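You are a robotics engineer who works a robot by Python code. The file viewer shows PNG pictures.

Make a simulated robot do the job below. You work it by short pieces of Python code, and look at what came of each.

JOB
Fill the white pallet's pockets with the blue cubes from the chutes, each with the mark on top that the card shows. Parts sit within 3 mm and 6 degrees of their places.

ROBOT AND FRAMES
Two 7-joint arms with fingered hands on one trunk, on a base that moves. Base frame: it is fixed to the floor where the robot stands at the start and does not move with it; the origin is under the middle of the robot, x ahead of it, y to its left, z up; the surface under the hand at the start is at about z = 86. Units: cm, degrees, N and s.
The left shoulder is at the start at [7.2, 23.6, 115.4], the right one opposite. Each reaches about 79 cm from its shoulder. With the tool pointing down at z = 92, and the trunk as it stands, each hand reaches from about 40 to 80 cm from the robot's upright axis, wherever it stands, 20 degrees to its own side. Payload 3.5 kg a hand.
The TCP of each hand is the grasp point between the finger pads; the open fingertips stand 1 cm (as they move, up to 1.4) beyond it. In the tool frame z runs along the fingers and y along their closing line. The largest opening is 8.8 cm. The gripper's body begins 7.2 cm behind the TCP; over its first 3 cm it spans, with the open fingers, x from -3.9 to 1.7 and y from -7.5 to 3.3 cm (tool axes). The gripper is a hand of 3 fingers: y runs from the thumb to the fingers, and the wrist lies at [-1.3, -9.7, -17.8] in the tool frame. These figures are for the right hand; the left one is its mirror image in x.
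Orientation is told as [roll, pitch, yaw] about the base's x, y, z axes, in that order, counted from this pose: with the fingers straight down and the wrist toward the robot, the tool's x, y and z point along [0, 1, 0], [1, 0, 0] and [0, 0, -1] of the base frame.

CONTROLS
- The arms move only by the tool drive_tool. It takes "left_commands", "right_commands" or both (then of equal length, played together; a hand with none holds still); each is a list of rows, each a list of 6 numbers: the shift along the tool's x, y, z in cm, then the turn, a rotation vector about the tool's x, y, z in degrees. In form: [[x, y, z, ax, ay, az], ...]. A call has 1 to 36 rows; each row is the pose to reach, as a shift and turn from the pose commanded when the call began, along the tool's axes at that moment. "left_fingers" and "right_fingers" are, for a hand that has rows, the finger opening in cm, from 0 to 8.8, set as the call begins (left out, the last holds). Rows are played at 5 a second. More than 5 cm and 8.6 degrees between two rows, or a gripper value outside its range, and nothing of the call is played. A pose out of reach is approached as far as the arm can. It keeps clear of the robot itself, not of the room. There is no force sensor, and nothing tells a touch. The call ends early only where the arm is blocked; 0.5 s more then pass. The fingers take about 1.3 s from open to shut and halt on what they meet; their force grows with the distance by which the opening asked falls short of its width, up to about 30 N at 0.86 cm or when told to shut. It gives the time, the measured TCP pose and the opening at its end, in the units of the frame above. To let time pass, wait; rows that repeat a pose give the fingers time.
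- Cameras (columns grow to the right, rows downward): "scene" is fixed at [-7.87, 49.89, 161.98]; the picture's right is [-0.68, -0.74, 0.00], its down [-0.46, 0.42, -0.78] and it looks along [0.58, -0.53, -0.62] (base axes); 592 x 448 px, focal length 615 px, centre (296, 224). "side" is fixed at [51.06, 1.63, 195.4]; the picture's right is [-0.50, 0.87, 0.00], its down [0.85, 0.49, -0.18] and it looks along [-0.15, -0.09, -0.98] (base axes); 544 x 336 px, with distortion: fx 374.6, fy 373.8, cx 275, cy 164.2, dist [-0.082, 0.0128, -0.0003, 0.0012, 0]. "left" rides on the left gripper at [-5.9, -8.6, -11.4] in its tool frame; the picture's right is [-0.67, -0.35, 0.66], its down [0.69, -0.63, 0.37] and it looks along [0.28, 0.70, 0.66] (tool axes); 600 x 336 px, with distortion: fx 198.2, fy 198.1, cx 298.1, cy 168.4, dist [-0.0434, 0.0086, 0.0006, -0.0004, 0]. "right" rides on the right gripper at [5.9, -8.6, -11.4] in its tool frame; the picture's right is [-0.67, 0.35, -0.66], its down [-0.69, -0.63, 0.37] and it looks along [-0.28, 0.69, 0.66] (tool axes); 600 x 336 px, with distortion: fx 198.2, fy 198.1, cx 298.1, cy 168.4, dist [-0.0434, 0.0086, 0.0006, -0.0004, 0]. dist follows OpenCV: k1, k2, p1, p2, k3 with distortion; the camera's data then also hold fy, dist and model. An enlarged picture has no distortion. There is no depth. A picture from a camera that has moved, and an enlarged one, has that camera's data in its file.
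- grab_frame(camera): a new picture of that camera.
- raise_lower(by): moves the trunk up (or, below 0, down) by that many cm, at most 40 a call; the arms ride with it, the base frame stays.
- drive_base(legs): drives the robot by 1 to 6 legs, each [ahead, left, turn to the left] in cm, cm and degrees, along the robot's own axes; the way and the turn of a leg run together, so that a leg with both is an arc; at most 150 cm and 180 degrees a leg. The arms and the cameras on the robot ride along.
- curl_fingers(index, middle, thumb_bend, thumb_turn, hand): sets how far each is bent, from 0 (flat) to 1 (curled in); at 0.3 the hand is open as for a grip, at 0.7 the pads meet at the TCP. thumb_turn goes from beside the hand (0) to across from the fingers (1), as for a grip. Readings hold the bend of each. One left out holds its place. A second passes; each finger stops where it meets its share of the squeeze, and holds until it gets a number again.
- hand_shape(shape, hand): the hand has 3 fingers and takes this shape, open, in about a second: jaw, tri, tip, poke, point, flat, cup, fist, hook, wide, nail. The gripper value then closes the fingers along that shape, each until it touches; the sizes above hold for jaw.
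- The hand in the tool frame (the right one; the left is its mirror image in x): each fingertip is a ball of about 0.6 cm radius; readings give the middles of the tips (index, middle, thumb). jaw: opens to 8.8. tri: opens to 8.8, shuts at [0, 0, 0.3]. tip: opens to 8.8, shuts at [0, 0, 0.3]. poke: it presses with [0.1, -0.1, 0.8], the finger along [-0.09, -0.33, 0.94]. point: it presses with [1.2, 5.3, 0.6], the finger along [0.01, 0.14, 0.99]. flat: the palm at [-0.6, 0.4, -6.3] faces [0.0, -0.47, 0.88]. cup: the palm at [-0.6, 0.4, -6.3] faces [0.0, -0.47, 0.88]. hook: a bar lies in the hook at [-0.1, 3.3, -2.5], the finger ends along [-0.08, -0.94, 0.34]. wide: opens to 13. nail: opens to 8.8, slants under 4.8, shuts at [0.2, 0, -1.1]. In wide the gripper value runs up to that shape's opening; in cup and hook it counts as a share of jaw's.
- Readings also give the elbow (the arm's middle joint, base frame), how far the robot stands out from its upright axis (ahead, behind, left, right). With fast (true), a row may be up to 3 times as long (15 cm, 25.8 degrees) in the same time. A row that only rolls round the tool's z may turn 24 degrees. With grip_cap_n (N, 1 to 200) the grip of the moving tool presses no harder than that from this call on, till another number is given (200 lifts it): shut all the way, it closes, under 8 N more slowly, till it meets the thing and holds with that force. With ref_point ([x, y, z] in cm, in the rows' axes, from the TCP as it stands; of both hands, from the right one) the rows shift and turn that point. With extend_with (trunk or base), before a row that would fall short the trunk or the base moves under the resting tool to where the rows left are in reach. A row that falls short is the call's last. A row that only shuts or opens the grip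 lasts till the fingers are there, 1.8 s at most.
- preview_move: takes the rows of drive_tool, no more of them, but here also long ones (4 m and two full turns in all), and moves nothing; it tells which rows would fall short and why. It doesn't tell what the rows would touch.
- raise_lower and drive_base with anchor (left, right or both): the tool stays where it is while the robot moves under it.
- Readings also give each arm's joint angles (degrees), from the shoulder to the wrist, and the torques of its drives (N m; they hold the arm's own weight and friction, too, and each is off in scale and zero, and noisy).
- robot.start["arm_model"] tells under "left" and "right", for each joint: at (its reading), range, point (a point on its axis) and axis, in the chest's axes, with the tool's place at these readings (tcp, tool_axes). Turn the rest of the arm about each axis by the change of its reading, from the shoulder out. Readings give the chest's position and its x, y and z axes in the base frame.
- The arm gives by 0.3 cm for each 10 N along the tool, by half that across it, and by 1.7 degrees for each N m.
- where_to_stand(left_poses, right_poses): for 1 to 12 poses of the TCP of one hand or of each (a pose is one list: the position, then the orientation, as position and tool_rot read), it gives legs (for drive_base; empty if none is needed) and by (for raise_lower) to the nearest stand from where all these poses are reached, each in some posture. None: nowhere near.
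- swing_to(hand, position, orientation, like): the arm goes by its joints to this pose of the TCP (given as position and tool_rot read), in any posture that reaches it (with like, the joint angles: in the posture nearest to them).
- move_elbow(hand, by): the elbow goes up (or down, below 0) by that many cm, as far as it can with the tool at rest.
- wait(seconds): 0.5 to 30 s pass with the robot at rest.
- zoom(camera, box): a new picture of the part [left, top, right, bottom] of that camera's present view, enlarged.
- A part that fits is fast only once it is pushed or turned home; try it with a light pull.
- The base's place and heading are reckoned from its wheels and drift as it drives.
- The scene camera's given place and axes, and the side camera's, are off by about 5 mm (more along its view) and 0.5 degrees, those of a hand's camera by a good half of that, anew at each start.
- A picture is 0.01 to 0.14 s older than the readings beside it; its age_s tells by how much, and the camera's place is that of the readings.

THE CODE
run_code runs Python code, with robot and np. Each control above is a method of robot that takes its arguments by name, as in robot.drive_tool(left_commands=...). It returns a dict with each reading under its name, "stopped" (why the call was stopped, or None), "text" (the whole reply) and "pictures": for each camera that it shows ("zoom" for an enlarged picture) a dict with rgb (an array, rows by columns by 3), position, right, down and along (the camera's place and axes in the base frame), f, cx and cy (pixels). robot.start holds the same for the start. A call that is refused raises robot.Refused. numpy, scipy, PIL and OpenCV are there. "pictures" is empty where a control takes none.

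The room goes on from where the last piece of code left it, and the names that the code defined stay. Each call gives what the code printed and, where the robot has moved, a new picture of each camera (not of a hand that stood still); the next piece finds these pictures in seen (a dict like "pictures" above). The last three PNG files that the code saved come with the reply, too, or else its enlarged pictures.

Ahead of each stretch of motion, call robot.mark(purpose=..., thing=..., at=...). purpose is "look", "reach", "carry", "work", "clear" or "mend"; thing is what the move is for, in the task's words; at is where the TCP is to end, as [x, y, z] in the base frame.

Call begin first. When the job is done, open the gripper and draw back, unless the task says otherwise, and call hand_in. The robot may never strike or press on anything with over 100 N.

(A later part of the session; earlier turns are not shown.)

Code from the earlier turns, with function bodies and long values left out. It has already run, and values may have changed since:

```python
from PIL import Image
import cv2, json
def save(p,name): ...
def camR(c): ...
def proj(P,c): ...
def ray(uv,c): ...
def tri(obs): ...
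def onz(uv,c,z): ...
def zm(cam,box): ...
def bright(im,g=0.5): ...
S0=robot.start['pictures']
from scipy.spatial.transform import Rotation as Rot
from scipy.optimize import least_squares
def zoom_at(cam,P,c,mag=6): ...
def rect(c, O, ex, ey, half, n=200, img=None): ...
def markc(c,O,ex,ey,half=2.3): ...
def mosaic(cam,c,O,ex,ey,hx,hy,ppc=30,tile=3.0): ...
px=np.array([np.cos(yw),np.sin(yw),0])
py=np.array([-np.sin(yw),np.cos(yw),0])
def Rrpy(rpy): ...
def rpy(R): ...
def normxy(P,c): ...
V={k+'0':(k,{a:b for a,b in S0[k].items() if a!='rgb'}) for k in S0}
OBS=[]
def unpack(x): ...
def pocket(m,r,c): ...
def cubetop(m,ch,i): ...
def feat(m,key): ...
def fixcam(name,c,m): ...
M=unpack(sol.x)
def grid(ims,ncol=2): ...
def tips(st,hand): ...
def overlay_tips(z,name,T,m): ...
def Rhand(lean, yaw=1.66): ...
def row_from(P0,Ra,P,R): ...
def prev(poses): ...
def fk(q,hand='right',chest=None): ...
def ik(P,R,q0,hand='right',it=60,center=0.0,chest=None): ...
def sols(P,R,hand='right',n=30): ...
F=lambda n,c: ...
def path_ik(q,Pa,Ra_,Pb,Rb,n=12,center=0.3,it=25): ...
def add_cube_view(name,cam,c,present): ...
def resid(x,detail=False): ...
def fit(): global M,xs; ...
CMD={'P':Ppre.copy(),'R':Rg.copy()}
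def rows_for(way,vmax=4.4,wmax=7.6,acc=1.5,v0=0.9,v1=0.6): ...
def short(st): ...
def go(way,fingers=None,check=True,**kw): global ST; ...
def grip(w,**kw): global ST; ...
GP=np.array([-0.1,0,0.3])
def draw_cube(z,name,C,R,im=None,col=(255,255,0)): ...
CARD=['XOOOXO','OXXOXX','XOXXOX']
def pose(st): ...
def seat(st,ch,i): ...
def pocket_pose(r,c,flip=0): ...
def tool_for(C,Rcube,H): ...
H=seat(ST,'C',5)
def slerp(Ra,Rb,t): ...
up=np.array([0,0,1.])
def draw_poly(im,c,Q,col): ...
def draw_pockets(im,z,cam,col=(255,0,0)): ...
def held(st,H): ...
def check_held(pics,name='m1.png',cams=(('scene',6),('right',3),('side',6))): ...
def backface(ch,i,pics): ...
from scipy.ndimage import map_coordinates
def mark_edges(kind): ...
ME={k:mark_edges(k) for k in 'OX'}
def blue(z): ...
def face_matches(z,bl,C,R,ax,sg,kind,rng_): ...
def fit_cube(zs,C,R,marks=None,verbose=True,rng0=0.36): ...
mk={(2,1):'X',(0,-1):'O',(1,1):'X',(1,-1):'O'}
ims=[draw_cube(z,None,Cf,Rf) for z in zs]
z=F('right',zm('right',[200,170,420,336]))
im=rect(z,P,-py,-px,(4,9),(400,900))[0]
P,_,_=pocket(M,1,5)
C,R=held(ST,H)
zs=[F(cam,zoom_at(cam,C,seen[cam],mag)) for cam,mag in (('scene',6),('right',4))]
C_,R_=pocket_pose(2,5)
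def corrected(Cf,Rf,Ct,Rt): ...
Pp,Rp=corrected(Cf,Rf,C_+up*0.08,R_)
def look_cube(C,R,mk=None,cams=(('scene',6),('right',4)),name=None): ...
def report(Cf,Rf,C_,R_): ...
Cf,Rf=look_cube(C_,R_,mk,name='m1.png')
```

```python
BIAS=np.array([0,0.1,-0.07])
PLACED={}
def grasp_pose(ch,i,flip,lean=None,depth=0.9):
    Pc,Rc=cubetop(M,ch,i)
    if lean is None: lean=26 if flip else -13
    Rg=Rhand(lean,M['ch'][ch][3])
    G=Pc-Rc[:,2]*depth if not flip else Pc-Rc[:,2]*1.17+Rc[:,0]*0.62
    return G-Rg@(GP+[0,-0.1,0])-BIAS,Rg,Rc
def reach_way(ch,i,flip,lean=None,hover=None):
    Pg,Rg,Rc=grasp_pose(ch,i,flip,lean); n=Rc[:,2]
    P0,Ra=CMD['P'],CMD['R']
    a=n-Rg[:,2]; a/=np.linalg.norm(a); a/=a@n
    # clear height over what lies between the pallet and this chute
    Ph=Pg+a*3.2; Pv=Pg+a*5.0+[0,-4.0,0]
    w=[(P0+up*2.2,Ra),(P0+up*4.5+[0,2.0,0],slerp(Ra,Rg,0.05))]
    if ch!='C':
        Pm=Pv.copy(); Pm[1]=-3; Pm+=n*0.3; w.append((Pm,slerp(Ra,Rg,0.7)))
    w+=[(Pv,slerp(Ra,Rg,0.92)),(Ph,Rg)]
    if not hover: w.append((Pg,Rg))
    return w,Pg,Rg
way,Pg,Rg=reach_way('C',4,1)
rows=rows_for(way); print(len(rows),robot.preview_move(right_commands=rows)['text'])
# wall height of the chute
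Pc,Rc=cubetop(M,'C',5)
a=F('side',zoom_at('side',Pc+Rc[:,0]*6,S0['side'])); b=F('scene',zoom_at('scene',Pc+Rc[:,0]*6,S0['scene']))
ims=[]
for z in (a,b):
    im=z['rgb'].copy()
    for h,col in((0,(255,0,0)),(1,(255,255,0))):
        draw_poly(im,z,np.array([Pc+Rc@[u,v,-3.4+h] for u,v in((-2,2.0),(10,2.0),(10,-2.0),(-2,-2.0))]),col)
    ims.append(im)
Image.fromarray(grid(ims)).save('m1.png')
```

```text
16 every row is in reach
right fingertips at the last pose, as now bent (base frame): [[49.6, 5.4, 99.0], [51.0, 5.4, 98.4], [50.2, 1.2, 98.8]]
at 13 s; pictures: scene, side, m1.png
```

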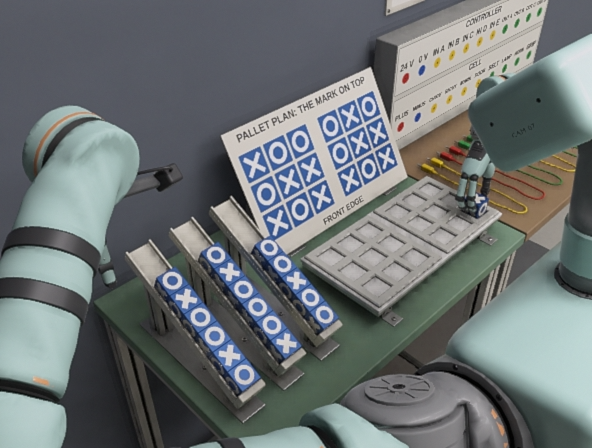

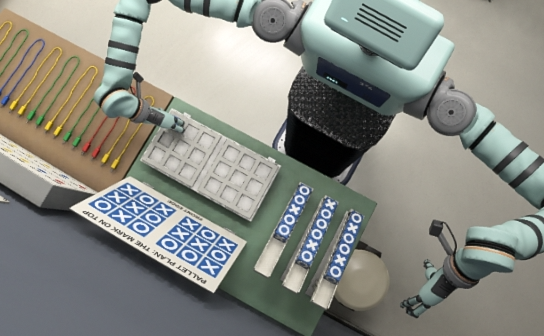

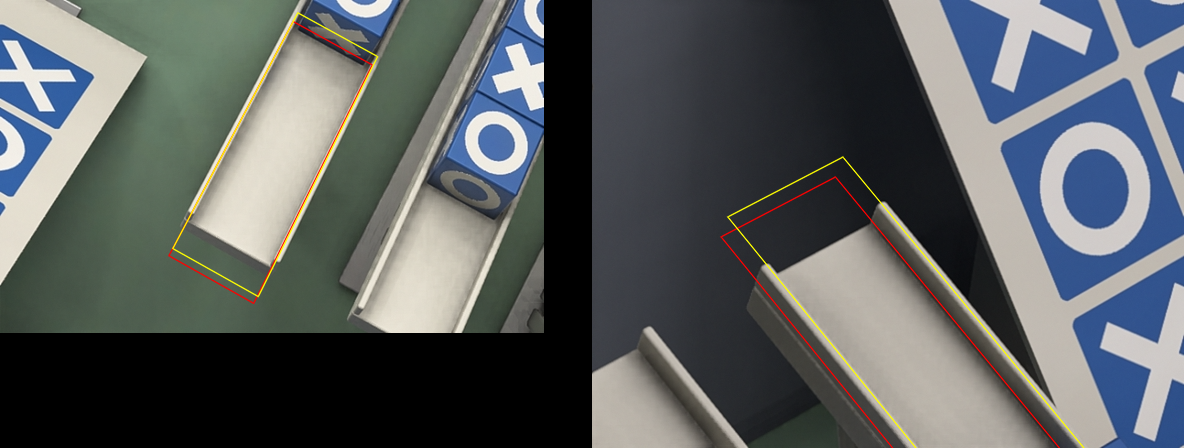

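```python
def grasp_pose(ch,i,flip,lean=None,depth=0.9):
    Pc,Rc=cubetop(M,ch,i)
    if lean is None: lean=21 if flip else -13
    Rg=Rhand(lean,M['ch'][ch][3])
    G=Pc-Rc[:,2]*depth if not flip else Pc-Rc[:,2]*0.98+Rc[:,0]*0.55
    return G-Rg@(GP+[0,-0.1,0])-BIAS,Rg,Rc
robot.mark(purpose='clear',thing='blue cube in the front right pocket',at=CMD['P'].round(1).tolist())
grip(5.0)
Cf,Rf=look_cube(C_,R_,mk); report(Cf,Rf,C_,R_); PLACED[(2,5)]='X'
way,Pg,Rg=reach_way('C',4,1)
robot.mark(purpose='reach',thing='next blue cube of the right chute',at=Pg.round(1).tolist())
go(way)
def check_grasp(ch,i,name='m1.png'):
    Pc,Rc=cubetop(M,ch,i); print('tips in cube frame',((tips(ST,'right')-Pc)@Rc).round(2).tolist())
    if name is None: return
    ims=[]
    for cam,mag in (('scene',6),('right',3)):
        z=zoom_at(cam,Pc,robot.grab_frame(camera=cam)['pictures'][cam],mag); im=overlay_tips(z,cam,tips(ST,'right'),M); ims.append(draw_cube(z,cam,Pc-Rc[:,2]*1.7,Rc,im))
    Image.fromarray(grid(ims)).save(name)
check_grasp('C',4)
```

```text
t 14.5 stop None pos [ 38.13 -38.71  93.13] err [-0.03  0.09  0.01] roterr [-0.1  0.3 -0.2] gap 5.2 tips [[0.52, 3.12, 0.35], [-1.01, 3.07, 0.31], [-0.08, -3.16, 0.3]] q [66, 96, -75, 96, -66, 89, 68]
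fit: shift [-0.02  0.11  0.02] turn [-0.2  0.1 -0.1] rms 0.024 {(0, 0, -1, 'O'): 27, (0, 1, 1, 'X'): 21, (0, 2, 1, 'X'): 36, (1, 1, -1, 'O'): 26, (1, 2, 1, 'X'): 46}
cube - seat [-0.02  0.11  0.02] tilt [-0.2  0.1 -0.1]
t 18.9 stop None pos [50.11  3.44 99.16] err [-0.03 -0.06 -0.08] roterr [ 0.1  0.1 -0.1] gap 5.22 tips [[0.52, 3.12, 0.35], [-1.01, 3.07, 0.31], [-0.08, -3.16, 0.3]] q [96, 31, -76, 64, -73, 86, 115]
tips in cube frame [[0.07, 3.07, -0.56], [1.14, 3.01, -1.65], [0.5, -3.21, -0.97]]
at 19 s; pictures: scene, right, side, m1.png
```

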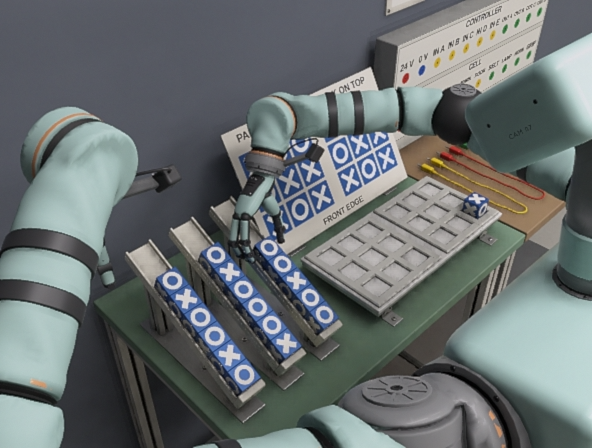

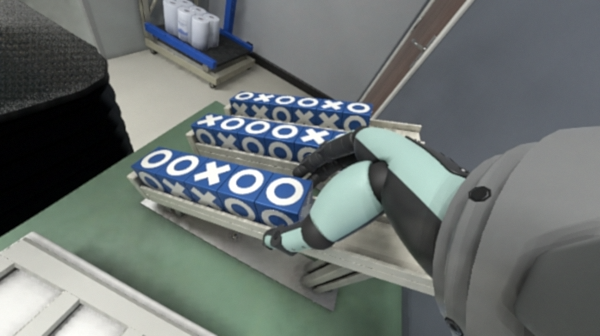

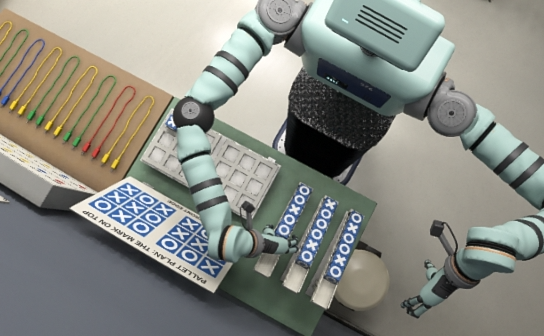

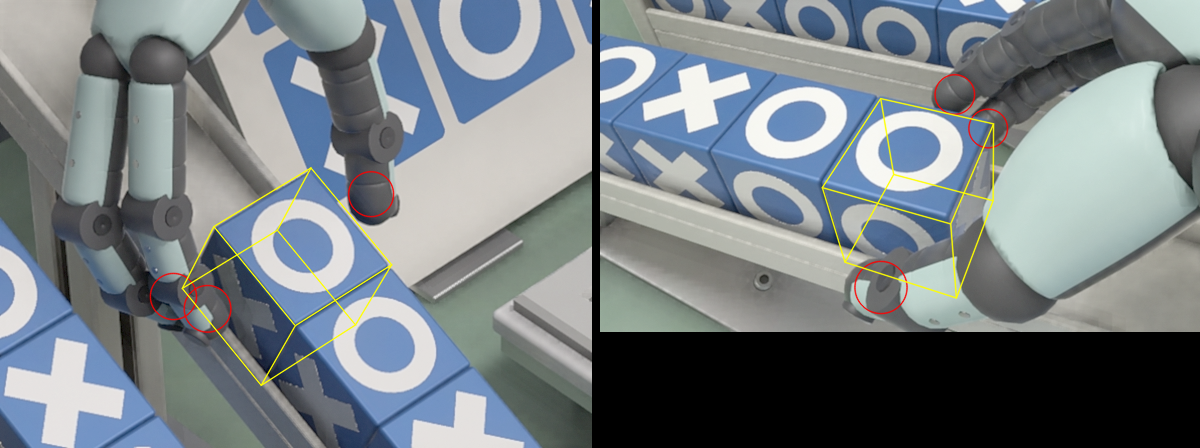

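```python
tl=add_cube_view('right4','right',seen['right'],[('C',i) for i in range(5)]+[('B',i) for i in range(4)])
fit()
grip(0,grip_cap_n=10)
check_grasp('C',4,None)
H=seat(ST,'C',4)
Pc,Rc=cubetop(M,'C',4); Cf,Rf=look_cube(Pc-Rc[:,2]*1.7,Rc,None,name='m1.png')
def carry_way(ch,r,c,flip,H,hover=1.5):
    C_,R_=pocket_pose(r,c,flip); Pp,Rp=tool_for(C_,R_,H); Pp=Pp-BIAS
    Rc=cubetop(M,ch,0)[1]; n=Rc[:,2]; lift=n+0.12*Rc[:,0]
    Pg,Rg=CMD['P'].copy(),CMD['R'].copy()
    w=[(Pg+lift*2.2,Rg)]
    if ch=='C':
        w.append((Pg+lift*4.6+[0,-2.5,0],slerp(Rg,Rp,0.04)))
    else:
        w.append((Pg+lift*4.6+[0,-1.5,0],slerp(Rg,Rp,0.02)))
        Q=Pg+lift*5.6; Q[1]=-1.0; w.append((Q,slerp(Rg,Rp,0.3)))
    last=w[-1][0]; d=Pp-last; d[2]=0; L=np.linalg.norm(d)
    Q=Pp-d/L*min(4.0,L/2)+up*5.6
    w+=[(Q,slerp(Rg,Rp,0.88)),(Pp+up*3.4,Rp),(Pp+up*hover,Rp)]
    return w,Pp,C_,R_
for rc in ((1,2),(1,5)):
    w,Pp,C_,R_=carry_way('C',*rc,1,H); rows=rows_for(w); print(rc,len(rows),rpy(w[-1][1]),robot.preview_move(right_commands=rows)['text'])
```

```text
C 0 [-0.29  0.17 -0.14] [4.13 2.81 2.81]
C 1 [-0.25  0.17 -0.12] [4.08 2.81 2.81]
C 2 [-0.21  0.17 -0.1 ] [4.3  2.71 2.69]
C 3 [-0.17  0.17 -0.08] [4.1  2.81 2.81]
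C 4 [-0.14  0.17 -0.06] [4.08 2.81 2.81]
B 0 [-0.26  0.25 -0.12] [4.37 2.67 2.67]
B 1 [-0.23  0.24 -0.11] [4.19 2.83 2.81]
B 2 [-0.2   0.24 -0.09] [4.19 2.81 2.85]
B 3 [-0.16  0.24 -0.08] [4.18 2.81 2.81]
cost 22.6 350
cam {'scene': array([ 0.024, -0.401, -0.425,  0.165, -0.091,  0.334]), 'side': array([-0.106, -0.229, -0.55 ,  0.099,  0.204,  0.007]), 'left': array([ 0.062, -0.121, -0.425,  0.072,  0.014, -0.25 ]), 'right': array([-0.16 ,  0.222, -0.259, -0.02 , -0.01 ,  0.048])}
pal [ 43.214 -24.218  91.001   1.632   5.199   9.396   2.016]
slope 26.031542349746083
ch {'A': array([36.514, 19.115, 93.743,  1.607]), 'B': array([36.739, 11.12 , 93.738,  1.602]), 'C': array([36.962,  3.121, 93.735,  1.606])}
rest [-0.045 -0.001  0.025 -0.024 -0.014 -0.025  0.002 -0.004 -0.005  0.007  0.001 -0.023  0.042 -0.003  0.018  0.034  0.071  0.023  0.023 -0.06  -0.016  0.015
 -0.027  0.048 -0.013  0.009 -0.027 -0.031 -0.006  0.003 -0.012  0.063 -0.003  0.004 -0.021 -0.044]
sd pal [0.05  0.049 0.096 0.073 0.003 0.011 0.007] ch [0.043 0.044 0.09  0.089] cam [0.065 0.05  0.066 0.07  0.064 0.068]
t 20.5 stop None pos [50.11  3.48 99.14] err [-0.03 -0.02 -0.1 ] roterr [ 0.1  0.1 -0.1] gap 2.99 tips [[0.51, 2.05, 0.42], [-0.9, 2.3, 0.24], [-0.1, -2.12, 0.29]] q [95, 31, -76, 63, -73, 86, 115]
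tips in cube frame [[-0.05, 2.04, -0.83], [1.04, 2.29, -1.74], [0.44, -2.13, -1.19]]
fit: shift [ 0.   -0.01  0.08] turn [-0.3  0.2  2. ] rms 0.013 {(0, 1, 1, 'X'): 17, (0, 2, 1, 'O'): 60, (1, 1, -1, 'O'): 21, (1, 2, 1, 'O'): 60}
(1, 2) 14 [-42.869  -0.229  91.631] every row is in reach
right fingertips at the last pose, as now bent (base frame): [[42.2, -18.2, 93.7], [43.1, -17.8, 94.7], [42.6, -22.4, 94.1]]
(1, 5) 16 [-42.869  -0.229  91.631] every row is in reach
right fingertips at the last pose, as now bent (base frame): [[42.7, -36.9, 93.7], [43.6, -36.6, 94.7], [43.1, -41.1, 94.1]]
at 21 s; pictures: scene, right, side, m1.png
```

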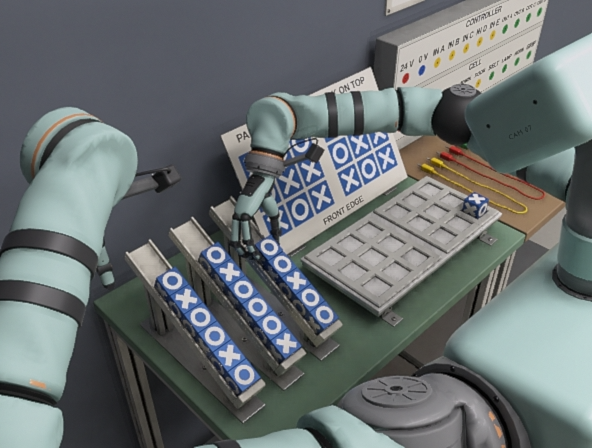

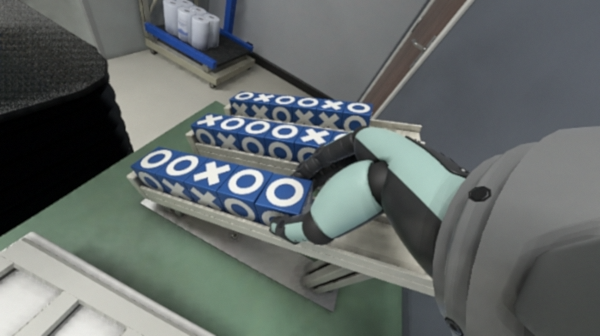

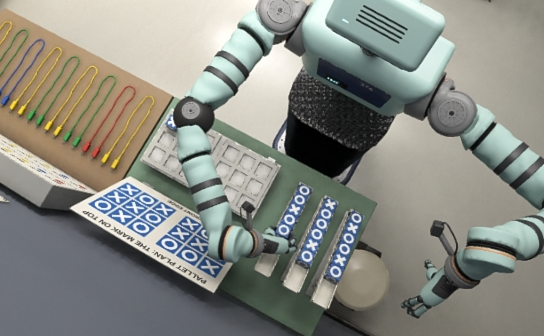

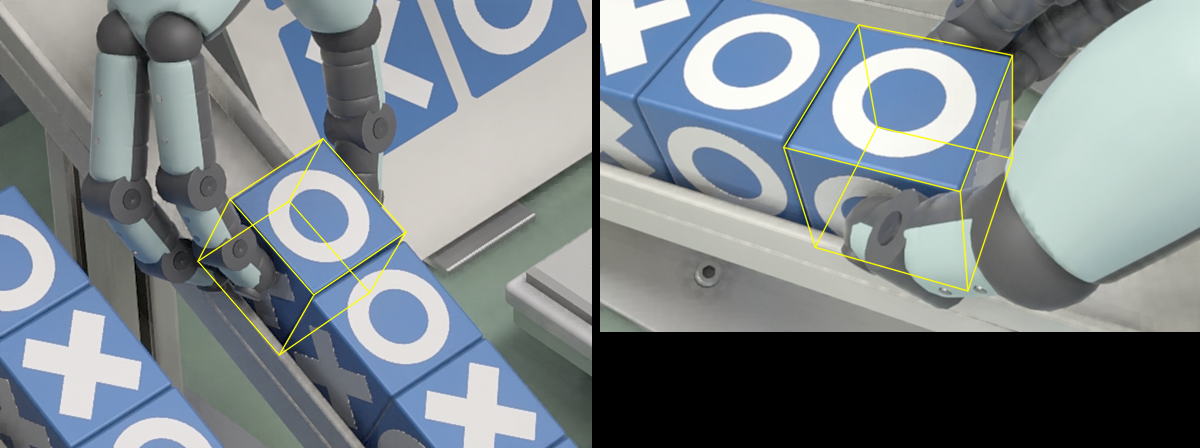

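```python
w,Pp,C_,R_=carry_way('C',1,2,1,H)
robot.mark(purpose='carry',thing='blue cube, turned X up, to the left block middle row right pocket',at=Pp.round(1).tolist())
go(w)
C,R=held(ST,H); mk={(2,1):'O',(0,1):'X',(0,-1):'O',(1,1):'X',(1,-1):'O'}
Cf,Rf=look_cube(C,R,mk,name='m1.png'); report(Cf,Rf,C_,R_)
Image.fromarray(bright(grid([backface('C',3,S0)],1),0.6)).save('m3.png')
```

```text
t 23.9 stop None pos [ 42.07 -20.11  94.56] err [-0.24  0.04  0.26] roterr [-0.2 -0.   0.1] gap 2.85 tips [[0.5, 1.84, 0.52], [-1.0, 2.05, 0.16], [-0.1, -2.12, 0.29]] q [60, 95, -70, 140, -137, 22, 155]
fit: shift [ 0.1  -0.23 -0.01] turn [-1.6  2.1 -0.1] rms 0.018 {(0, 0, 1, 'X'): 31, (0, 1, 1, 'X'): 11, (1, 1, -1, 'O'): 22, (1, 2, 1, 'O'): 60}
cube - seat [-0.14 -0.29  1.82] tilt [-1.8  2.  -0.1]
at 24 s; pictures: scene, right, side, m1.png, m3.png
```

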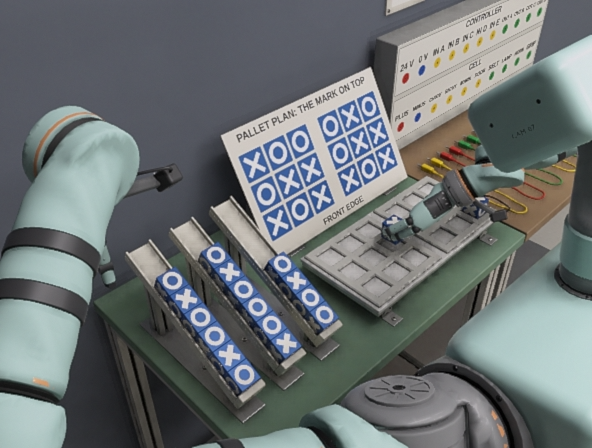

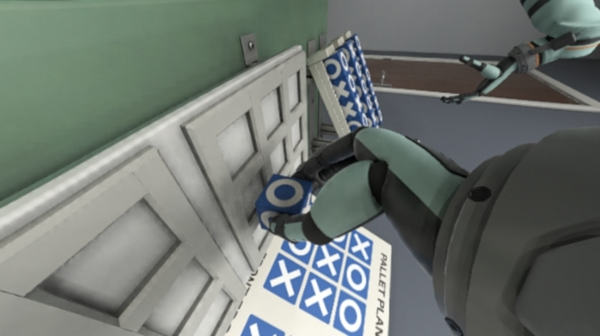

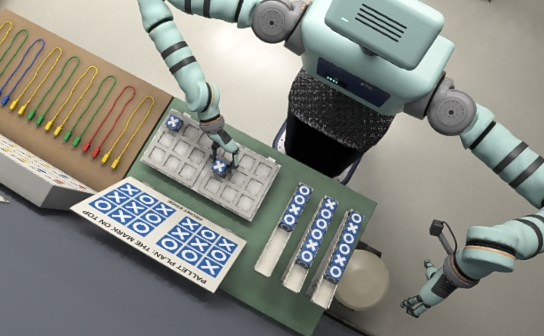

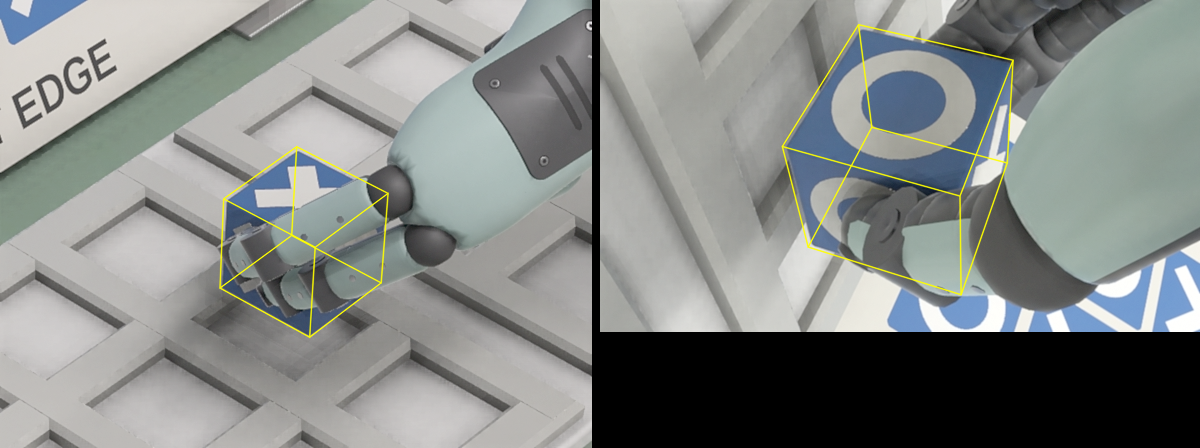

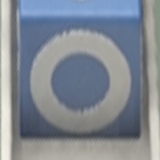

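```python
CAM3=(('scene',6),('right',4),('side',6))
Cf,Rf=look_cube(Cf,Rf,mk,cams=CAM3); report(Cf,Rf,C_,R_)
def insert(Cf,Rf,C_,R_,keep=0.6,dz=0.1,thing='blue cube into its pocket'):
    e=pose(ST)[0]-CMD['P']-BIAS     # part of the present tracking error will not last
    Pp,Rp=corrected(Cf-(1-keep)*e,Rf,C_+up*dz,R_)
    robot.mark(purpose='carry',thing=thing,at=Pp.round(1).tolist())
    h=CMD['P'][2]-Pp[2]
    go([(Pp+up*min(0.75,h*0.6),Rp),(Pp,Rp)],v0=0.6,v1=0.35,vmax=0.8)
insert(Cf,Rf,C_,R_,keep=0.5,dz=0.13)
Cf,Rf=look_cube(C_,R_,mk,cams=CAM3,name='m1.png'); report(Cf,Rf,C_,R_)
```

```text
fit: shift [-0.01 -0.01  0.  ] turn [ 0.2  0.1 -0. ] rms 0.023 {(0, 0, 1, 'X'): 29, (0, 1, 1, 'X'): 10, (1, 1, -1, 'O'): 22, (1, 2, 1, 'O'): 60, (2, 0, 1, 'X'): 56}
cube - seat [-0.14 -0.29  1.83] tilt [-1.6  2.1 -0.1]
t 25.7 stop None pos [ 42.41 -19.88  92.89] err [0.1  0.03 0.15] roterr [-0.2 -0.  -0.2] gap 2.85 tips [[0.5, 1.84, 0.52], [-1.0, 2.05, 0.16], [-0.1, -2.12, 0.29]] q [46, 91, -59, 138, -146, 21, 158]
fit: shift [0.03 0.06 0.07] turn [ 2.3 -0.8 -0.5] rms 0.027 {(0, 0, 1, 'X'): 29, (0, 1, 1, 'X'): 13, (1, 1, -1, 'O'): 19, (1, 2, 1, 'O'): 56, (2, 0, 1, 'X'): 56}
cube - seat [0.03 0.06 0.07] tilt [ 2.3 -0.8 -0.5]
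at 26 s; pictures: scene, right, side, m1.png
```

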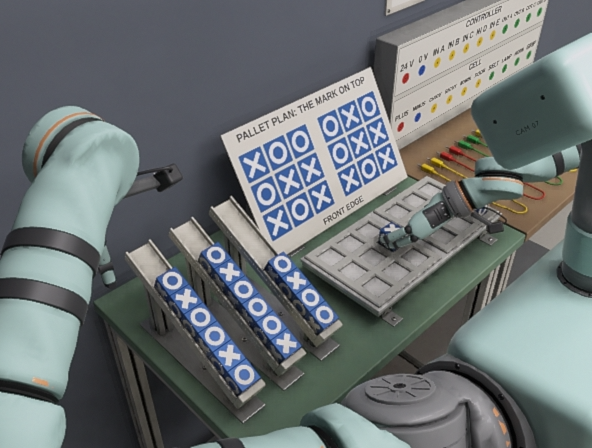

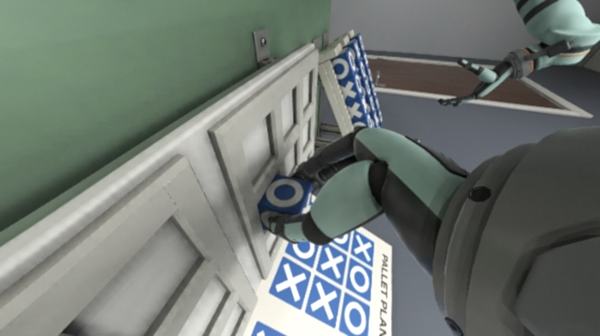

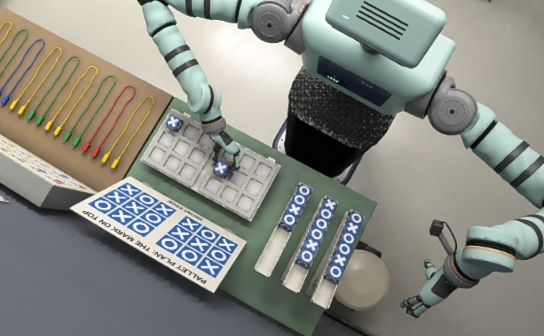

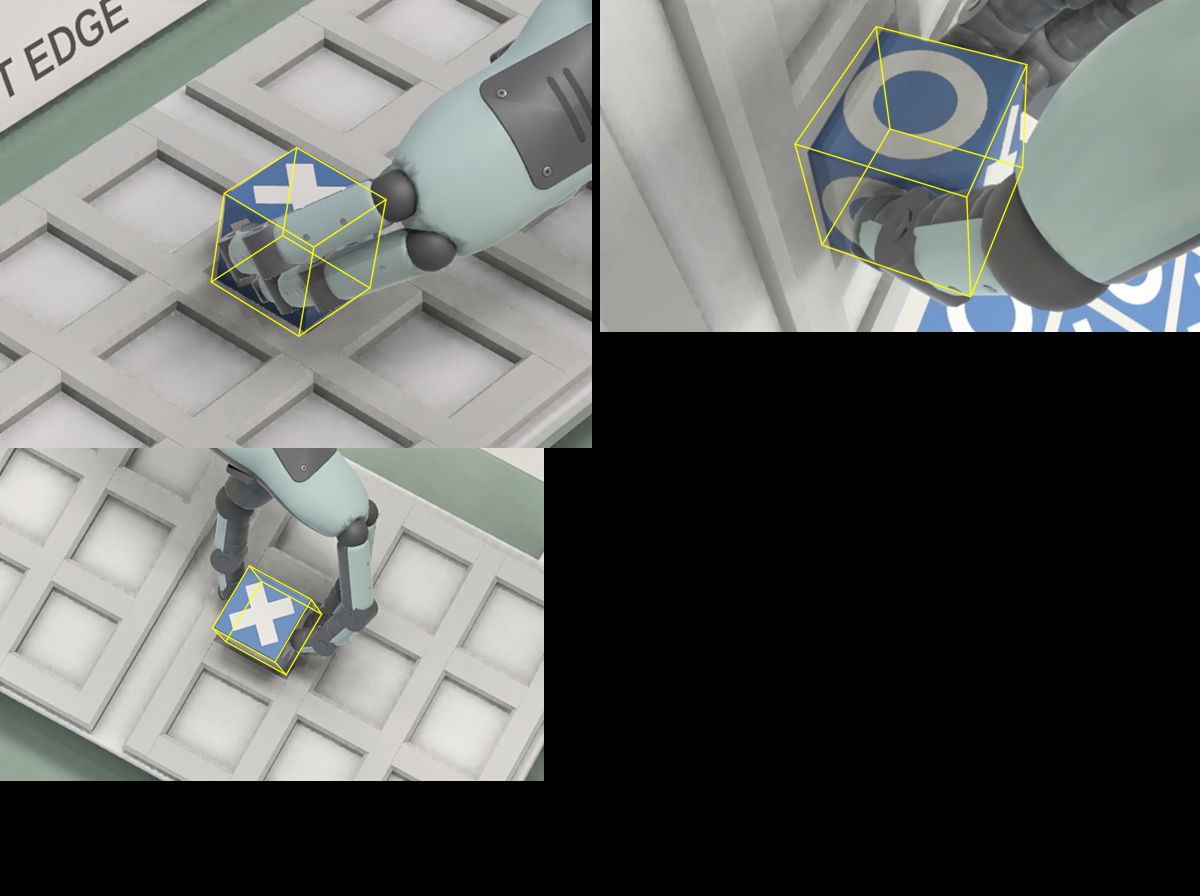

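```python
def release(r,c,kind,C_,R_,mk,w=5.0):
    robot.mark(purpose='clear',thing='blue cube in its pocket',at=CMD['P'].round(1).tolist())
    grip(w); PLACED[(r,c)]=kind; assert CARD[r][c]==kind
    Cf,Rf=look_cube(C_,R_,mk,cams=CAM3); report(Cf,Rf,C_,R_)
NAME={'A':'left','B':'middle','C':'right'}
release(1,2,'X',C_,R_,mk)
way,Pg,Rg=reach_way('B',5,0)
robot.mark(purpose='reach',thing='top blue cube of the middle chute',at=Pg.round(1).tolist())
go(way)
check_grasp('B',5)
```

```text
t 27.1 stop None pos [ 42.4  -19.88  92.92] err [0.09 0.03 0.18] roterr [-0.1 -0.1 -0.1] gap 4.97 tips [[0.49, 3.09, 0.31], [-0.96, 3.08, 0.26], [0.02, -3.13, 0.32]] q [46, 91, -59, 138, -146, 21, 158]
fit: shift [ 0.05  0.05 -0.04] turn [ 1.7 -0.7 -0.9] rms 0.028 {(0, 0, 1, 'X'): 29, (0, 1, 1, 'X'): 6, (1, 1, -1, 'O'): 30, (1, 2, 1, 'O'): 53, (2, 0, 1, 'X'): 56}
cube - seat [ 0.05  0.05 -0.04] tilt [ 1.7 -0.7 -0.9]
t 31.0 stop None pos [ 52.34  11.59 100.74] err [0.11 0.04 0.01] roterr [-0.2 -0.1  0.1] gap 4.98 tips [[0.49, 3.09, 0.31], [-0.96, 3.08, 0.26], [0.12, -3.12, 0.3]] q [94, 26, -65, 79, -110, 68, 136]
tips in cube frame [[-0.45, 3.12, -0.76], [0.97, 3.11, -1.03], [-0.07, -3.09, -0.82]]
at 31 s; pictures: scene, right, side, m1.png
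```

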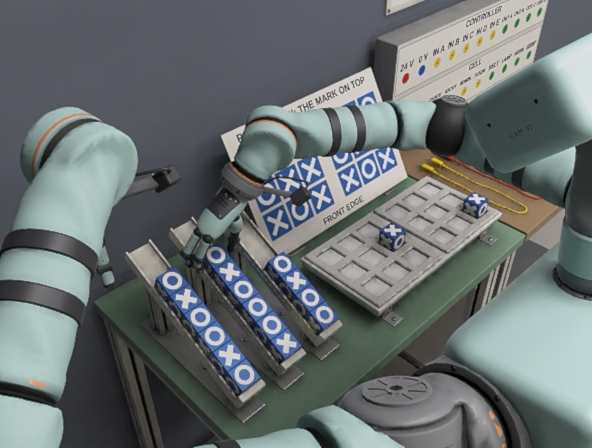

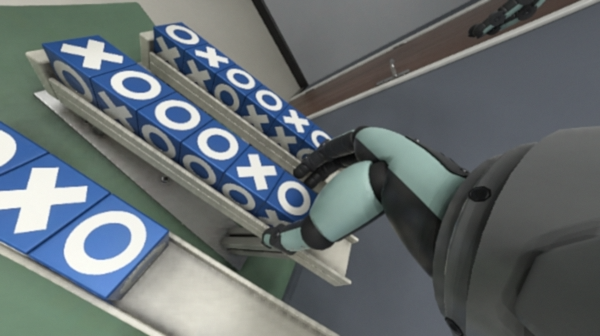

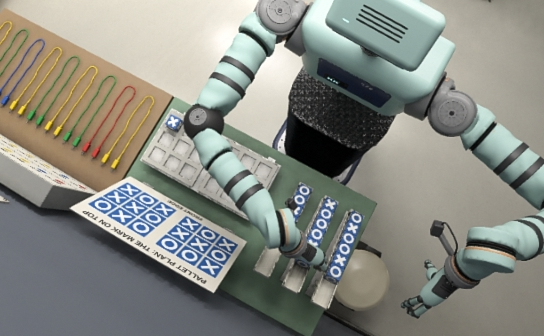

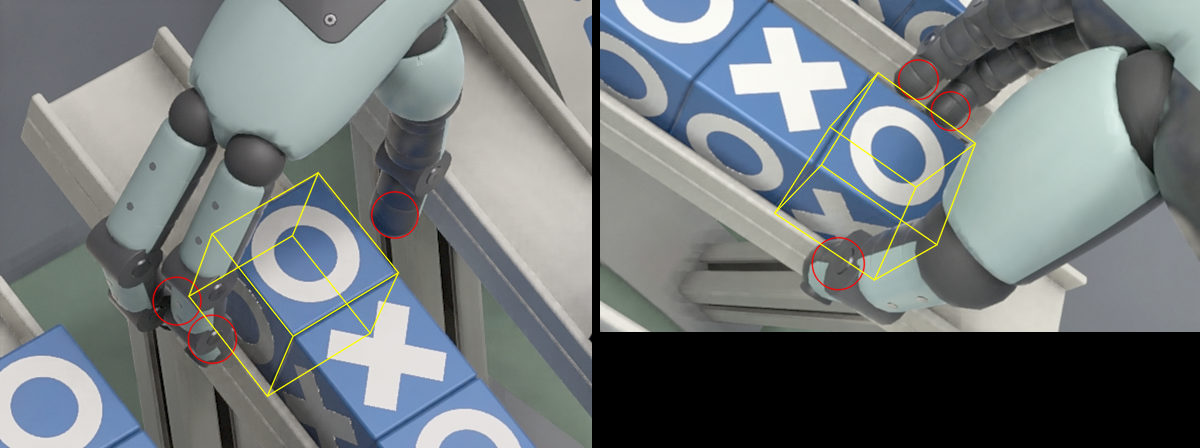

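```python
def check_placed(keys=None,name=None):
    ims=[]
    for (r,c) in (keys or PLACED):
        C_,R_=pocket_pose(r,c); print((r,c),end=' ')
        zs=[F(cam,zoom_at(cam,C_,S0[cam],6)) for cam in('scene','side')]
        Cf,Rf=fit_cube(zs,C_,R_); ims.append(draw_cube(zs[0],None,C_,R_)[74:374,146:446])
    if name: Image.fromarray(grid(ims,4)).save(name)
check_placed()
a=zm('scene',[350,0,550,170]); b=zm('side',[0,100,160,240])
Image.fromarray(grid([a['rgb'],b['rgb']])).save('m1.png')
```

```text
(2, 5) fit: shift [ 0.04  0.03 -0.03] turn [-0.2 -0.1  0.3] rms 0.025 {(0, 0, -1, 'O'): 28, (0, 1, 1, 'X'): 52, (0, 2, 1, 'X'): 56, (1, 2, 1, 'X'): 56}
(1, 2) fit: shift [-0.04  0.09  0.08] turn [ 0.1  0.1 -0.5] rms 0.021 {(0, 0, -1, 'O'): 54, (0, 1, 1, 'X'): 56, (0, 2, 1, 'X'): 56}
at 31 s; pictures: m1.png
```

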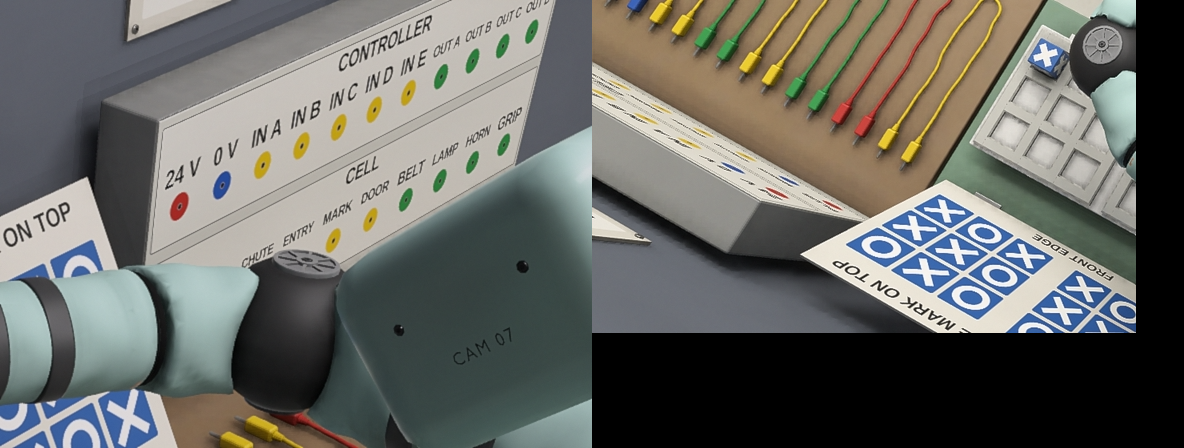

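```python
Pn,e=tri([((155,121),F('scene',a)),((774-592,197),F('side',b))]); Pn2,e2=tri([((103,100),F('scene',a)),((726-592,252),F('side',b))]); print('panel top corners',Pn,e,Pn2,e2)
TOPS={'A':'OXOOXO','B':'XOOOXO','C':'OOXOOX'}
LEFTS={'A':'OOXOOX','B':'XOXXXO','C':'XOOXXX'}
opp=lambda k:'O' if k=='X' else 'X'
def marks_of(ch,i,back=None):
    m={(2,1):TOPS[ch][i],(2,-1):opp(TOPS[ch][i]),(1,1):LEFTS[ch][i],(1,-1):opp(LEFTS[ch][i])}
    if back: m[(0,1)]=back; m[(0,-1)]=opp(back)
    return m
def pick_carry(ch,i,r,c,flip,back=None,name='m1.png'):
    global H,mk,Cf,Rf,C_,R_
    assert CARD[r][c]==(back if flip else TOPS[ch][i]) and (r,c) not in PLACED
    grip(0,grip_cap_n=10); assert 2.4<ST['right_finger_gap']<3.5
    H=seat(ST,ch,i); mk=marks_of(ch,i,back)
    w,Pp,C_,R_=carry_way(ch,r,c,flip,H)
    robot.mark(purpose='carry',thing=f'blue cube, {CARD[r][c]} on top, to pocket row {r+1} from the back, column {c+1}',at=Pp.round(1).tolist())
    go(w); assert 2.3<ST['right_finger_gap']<3.5
    C,R=held(ST,H); Cf,Rf=look_cube(C,R,mk,cams=CAM3,name=name); report(Cf,Rf,C_,R_)
if Pn[0]>62: pick_carry('B',5,0,5,0,'O')
```

```text
panel top corners [ 66.45 -46.16 113.55] [0.19, 0.19] [ 73.19 -47.59 112.84] [0.01, 0.01]
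t 32.3 stop None pos [ 52.35  11.56 100.73] err [0.12 0.01 0.  ] roterr [-0.2 -0.1  0.1] gap 3.16 tips [[0.58, 2.07, 0.29], [-0.86, 2.06, 0.33], [0.01, -2.16, 0.21]] q [94, 26, -65, 79, -110, 68, 136]
t 36.7 stop None pos [ 48.92 -38.72  94.96] err [-0.02  0.03  0.13] roterr [-0.1  0.2  0.2] gap 3.05 tips [[0.53, 2.0, 0.33], [-0.95, 2.09, 0.32], [0.01, -2.16, 0.21]] q [72, 74, -67, 63, -86, 114, 58]
fit: shift [-0.06 -0.05 -0.16] turn [-0.6  1.5 -0.2] rms 0.025 {(0, 0, -1, 'X'): 54, (0, 1, 1, 'O'): 35, (0, 2, 1, 'O'): 46, (1, 1, -1, 'X'): 13, (1, 2, 1, 'O'): 18, (2, 2, 1, 'O'): 25}
cube - seat [-0.08 -0.12  1.54] tilt [-0.7  1.7  0. ]
at 37 s; pictures: scene, right, side, m1.png
```

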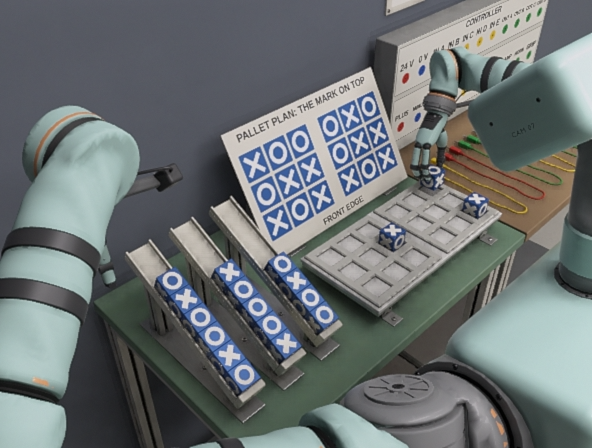

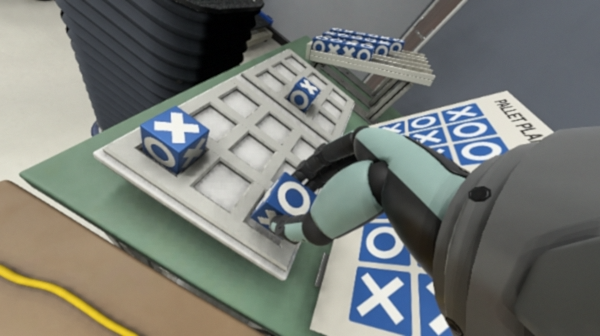

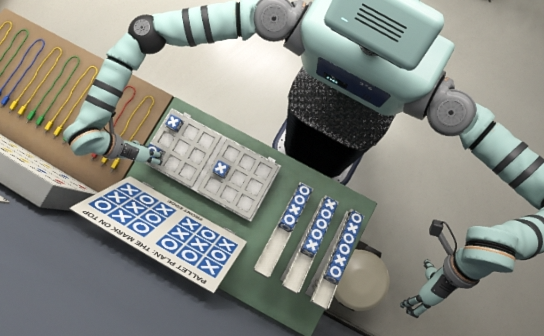

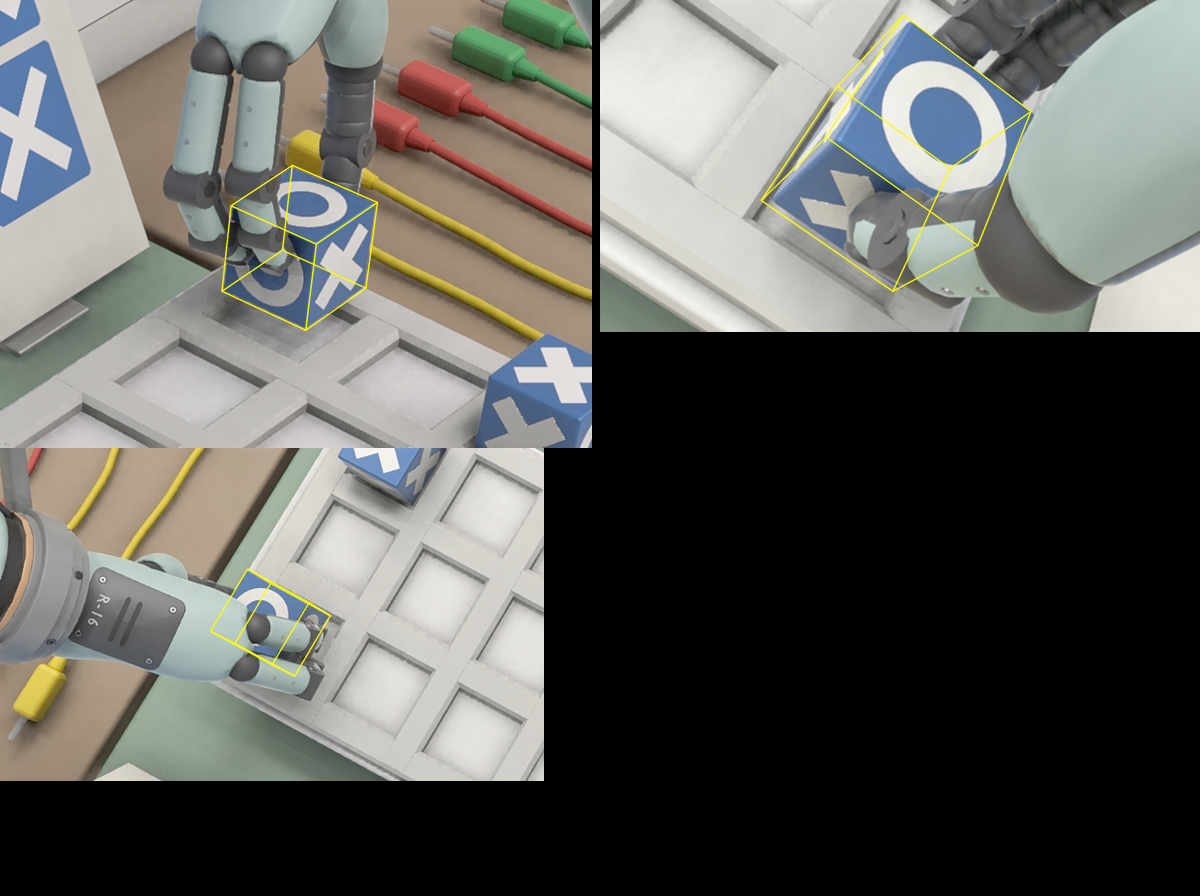

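```python
def set_in(r,c,dz=0.1,keep=0.6):
    global Cf,Rf
    insert(Cf,Rf,C_,R_,keep=keep,dz=dz,thing=f'blue cube, {CARD[r][c]} on top, into pocket row {r+1} from the back, column {c+1}')
    Cf,Rf=look_cube(C_+up*dz,R_,mk,cams=CAM3); report(Cf,Rf,C_,R_)
    d=Cf-C_; tilt=np.linalg.norm(Rot.from_matrix(Rf@R_.T).as_rotvec(degrees=True))
    assert np.hypot(d[0],d[1])<0.3 and d[2]<0.33 and tilt<5,'not seated'
def reach(ch,i,flip,lean=None,name='m1.png'):
    way,Pg,Rg=reach_way(ch,i,flip,lean)
    robot.mark(purpose='reach',thing=f'uppermost blue cube of the {NAME[ch]} chute',at=Pg.round(1).tolist())
    go(way); check_grasp(ch,i,name)
set_in(0,5)
release(0,5,'O',C_,R_,mk)
reach('B',4,0)
```

```text
t 37.8 stop None pos [ 48.84 -38.78  93.45] err [-0.13 -0.11 -0.03] roterr [-0.1  0.1 -0.2] gap 3.05 tips [[0.53, 2.0, 0.33], [-0.95, 2.09, 0.32], [0.01, -2.16, 0.21]] q [69, 74, -66, 65, -84, 110, 59]
fit: shift [-0.12 -0.09  0.01] turn [-0.1  0.5  0.3] rms 0.026 {(0, 0, -1, 'X'): 41, (0, 1, 1, 'O'): 32, (0, 2, 1, 'O'): 42, (1, 1, -1, 'X'): 24, (1, 2, 1, 'O'): 54, (2, 2, 1, 'O'): 25}
cube - seat [-0.12 -0.09  0.11] tilt [-0.1  0.5  0.3]
t 39.1 stop None pos [ 48.83 -38.68  93.56] err [-0.14 -0.01  0.08] roterr [-0.1  0.1 -0.2] gap 4.77 tips [[0.51, 3.0, 0.27], [-0.86, 3.16, 0.3], [0.01, -3.08, 0.31]] q [70, 74, -66, 65, -84, 110, 59]
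fit: shift [-0.14 -0.09  0.  ] turn [0.1 0.3 0.1] rms 0.019 {(0, 0, -1, 'X'): 47, (0, 1, 1, 'O'): 32, (0, 2, 1, 'O'): 50, (1, 1, -1, 'X'): 31, (1, 2, 1, 'O'): 60, (2, 2, 1, 'O'): 24}
cube - seat [-0.14 -0.09  0.  ] tilt [0.1 0.3 0.1]
t 43.9 stop None pos [49.09 11.44 99.23] err [-0.09 -0.03 -0.01] roterr [ 0.  -0.1  0.1] gap 4.78 tips [[0.57, 3.08, 0.29], [-0.86, 3.16, 0.3], [0.01, -3.08, 0.31]] q [91, 28, -66, 88, -114, 67, 145]
tips in cube frame [[-0.71, 3.05, -0.64], [0.68, 3.14, -0.97], [-0.16, -3.1, -0.79]]
at 44 s; pictures: scene, right, side, m1.png
```

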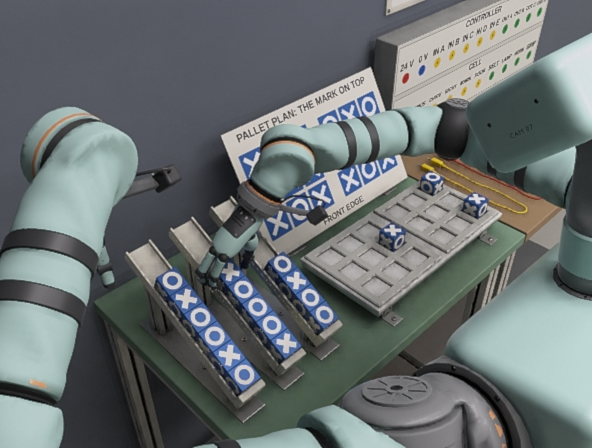

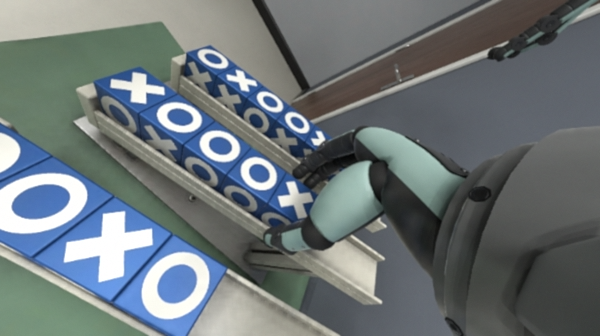

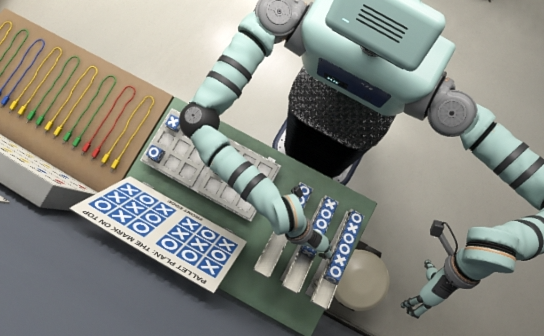

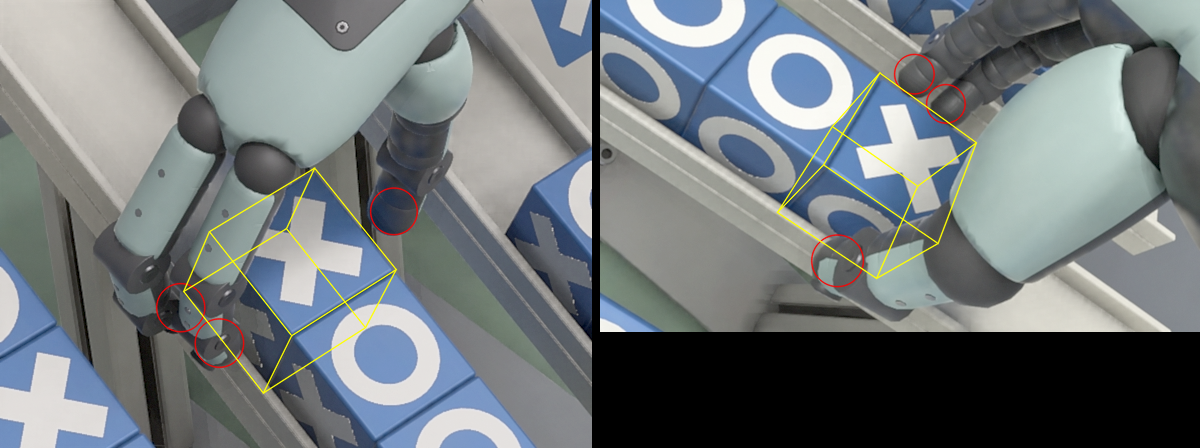

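```python
_seat=seat
def seat(st,ch,i):
    # the cube settles in the fingers by about 1.8 degrees and 0.1 cm when lifted
    p,R=_seat(st,ch,i); D=Rot.from_euler('y',1.8,degrees=True).as_matrix(); Rt=pose(st)[1]
    Dt=Rt.T@D@Rt
    return GP+Dt@(p-GP)+Rt.T@np.array([0,-0.04,-0.08]),Dt@R
def show_backs(keys,name='m3.png'):
    Image.fromarray(bright(grid([backface(ch,i,S0) for ch,i in keys],len(keys)),0.6)).save(name)
pick_carry('B',4,1,1,0)
show_backs([('B',3)])
```

```text
t 45.6 stop None pos [49.08 11.43 99.24] err [-0.1  -0.04  0.  ] roterr [ 0.  -0.1  0.1] gap 2.93 tips [[0.44, 2.06, 0.35], [-1.03, 1.91, 0.32], [0.04, -2.1, 0.25]] q [91, 28, -66, 88, -114, 67, 145]
t 48.5 stop None pos [ 42.8  -15.08  95.1 ] err [-0.08 -0.16  0.1 ] roterr [-0.2  0.1 -0. ] gap 2.9 tips [[0.44, 2.06, 0.35], [-0.9, 2.14, 0.27], [-0.05, -2.16, 0.09]] q [70, 66, -59, 105, -85, 80, 116]
fit: shift [0.01 0.04 0.09] turn [-0.1 -1.8  1. ] rms 0.024 {(0, 0, -1, 'O'): 58, (0, 1, 1, 'X'): 29, (0, 2, 1, 'X'): 45, (1, 1, -1, 'O'): 15, (1, 2, 1, 'X'): 50, (2, 2, 1, 'X'): 10}
cube - seat [-0.07 -0.22  1.76] tilt [-0.3 -1.8  1. ]
at 48 s; pictures: scene, right, side, m1.png, m3.png
```

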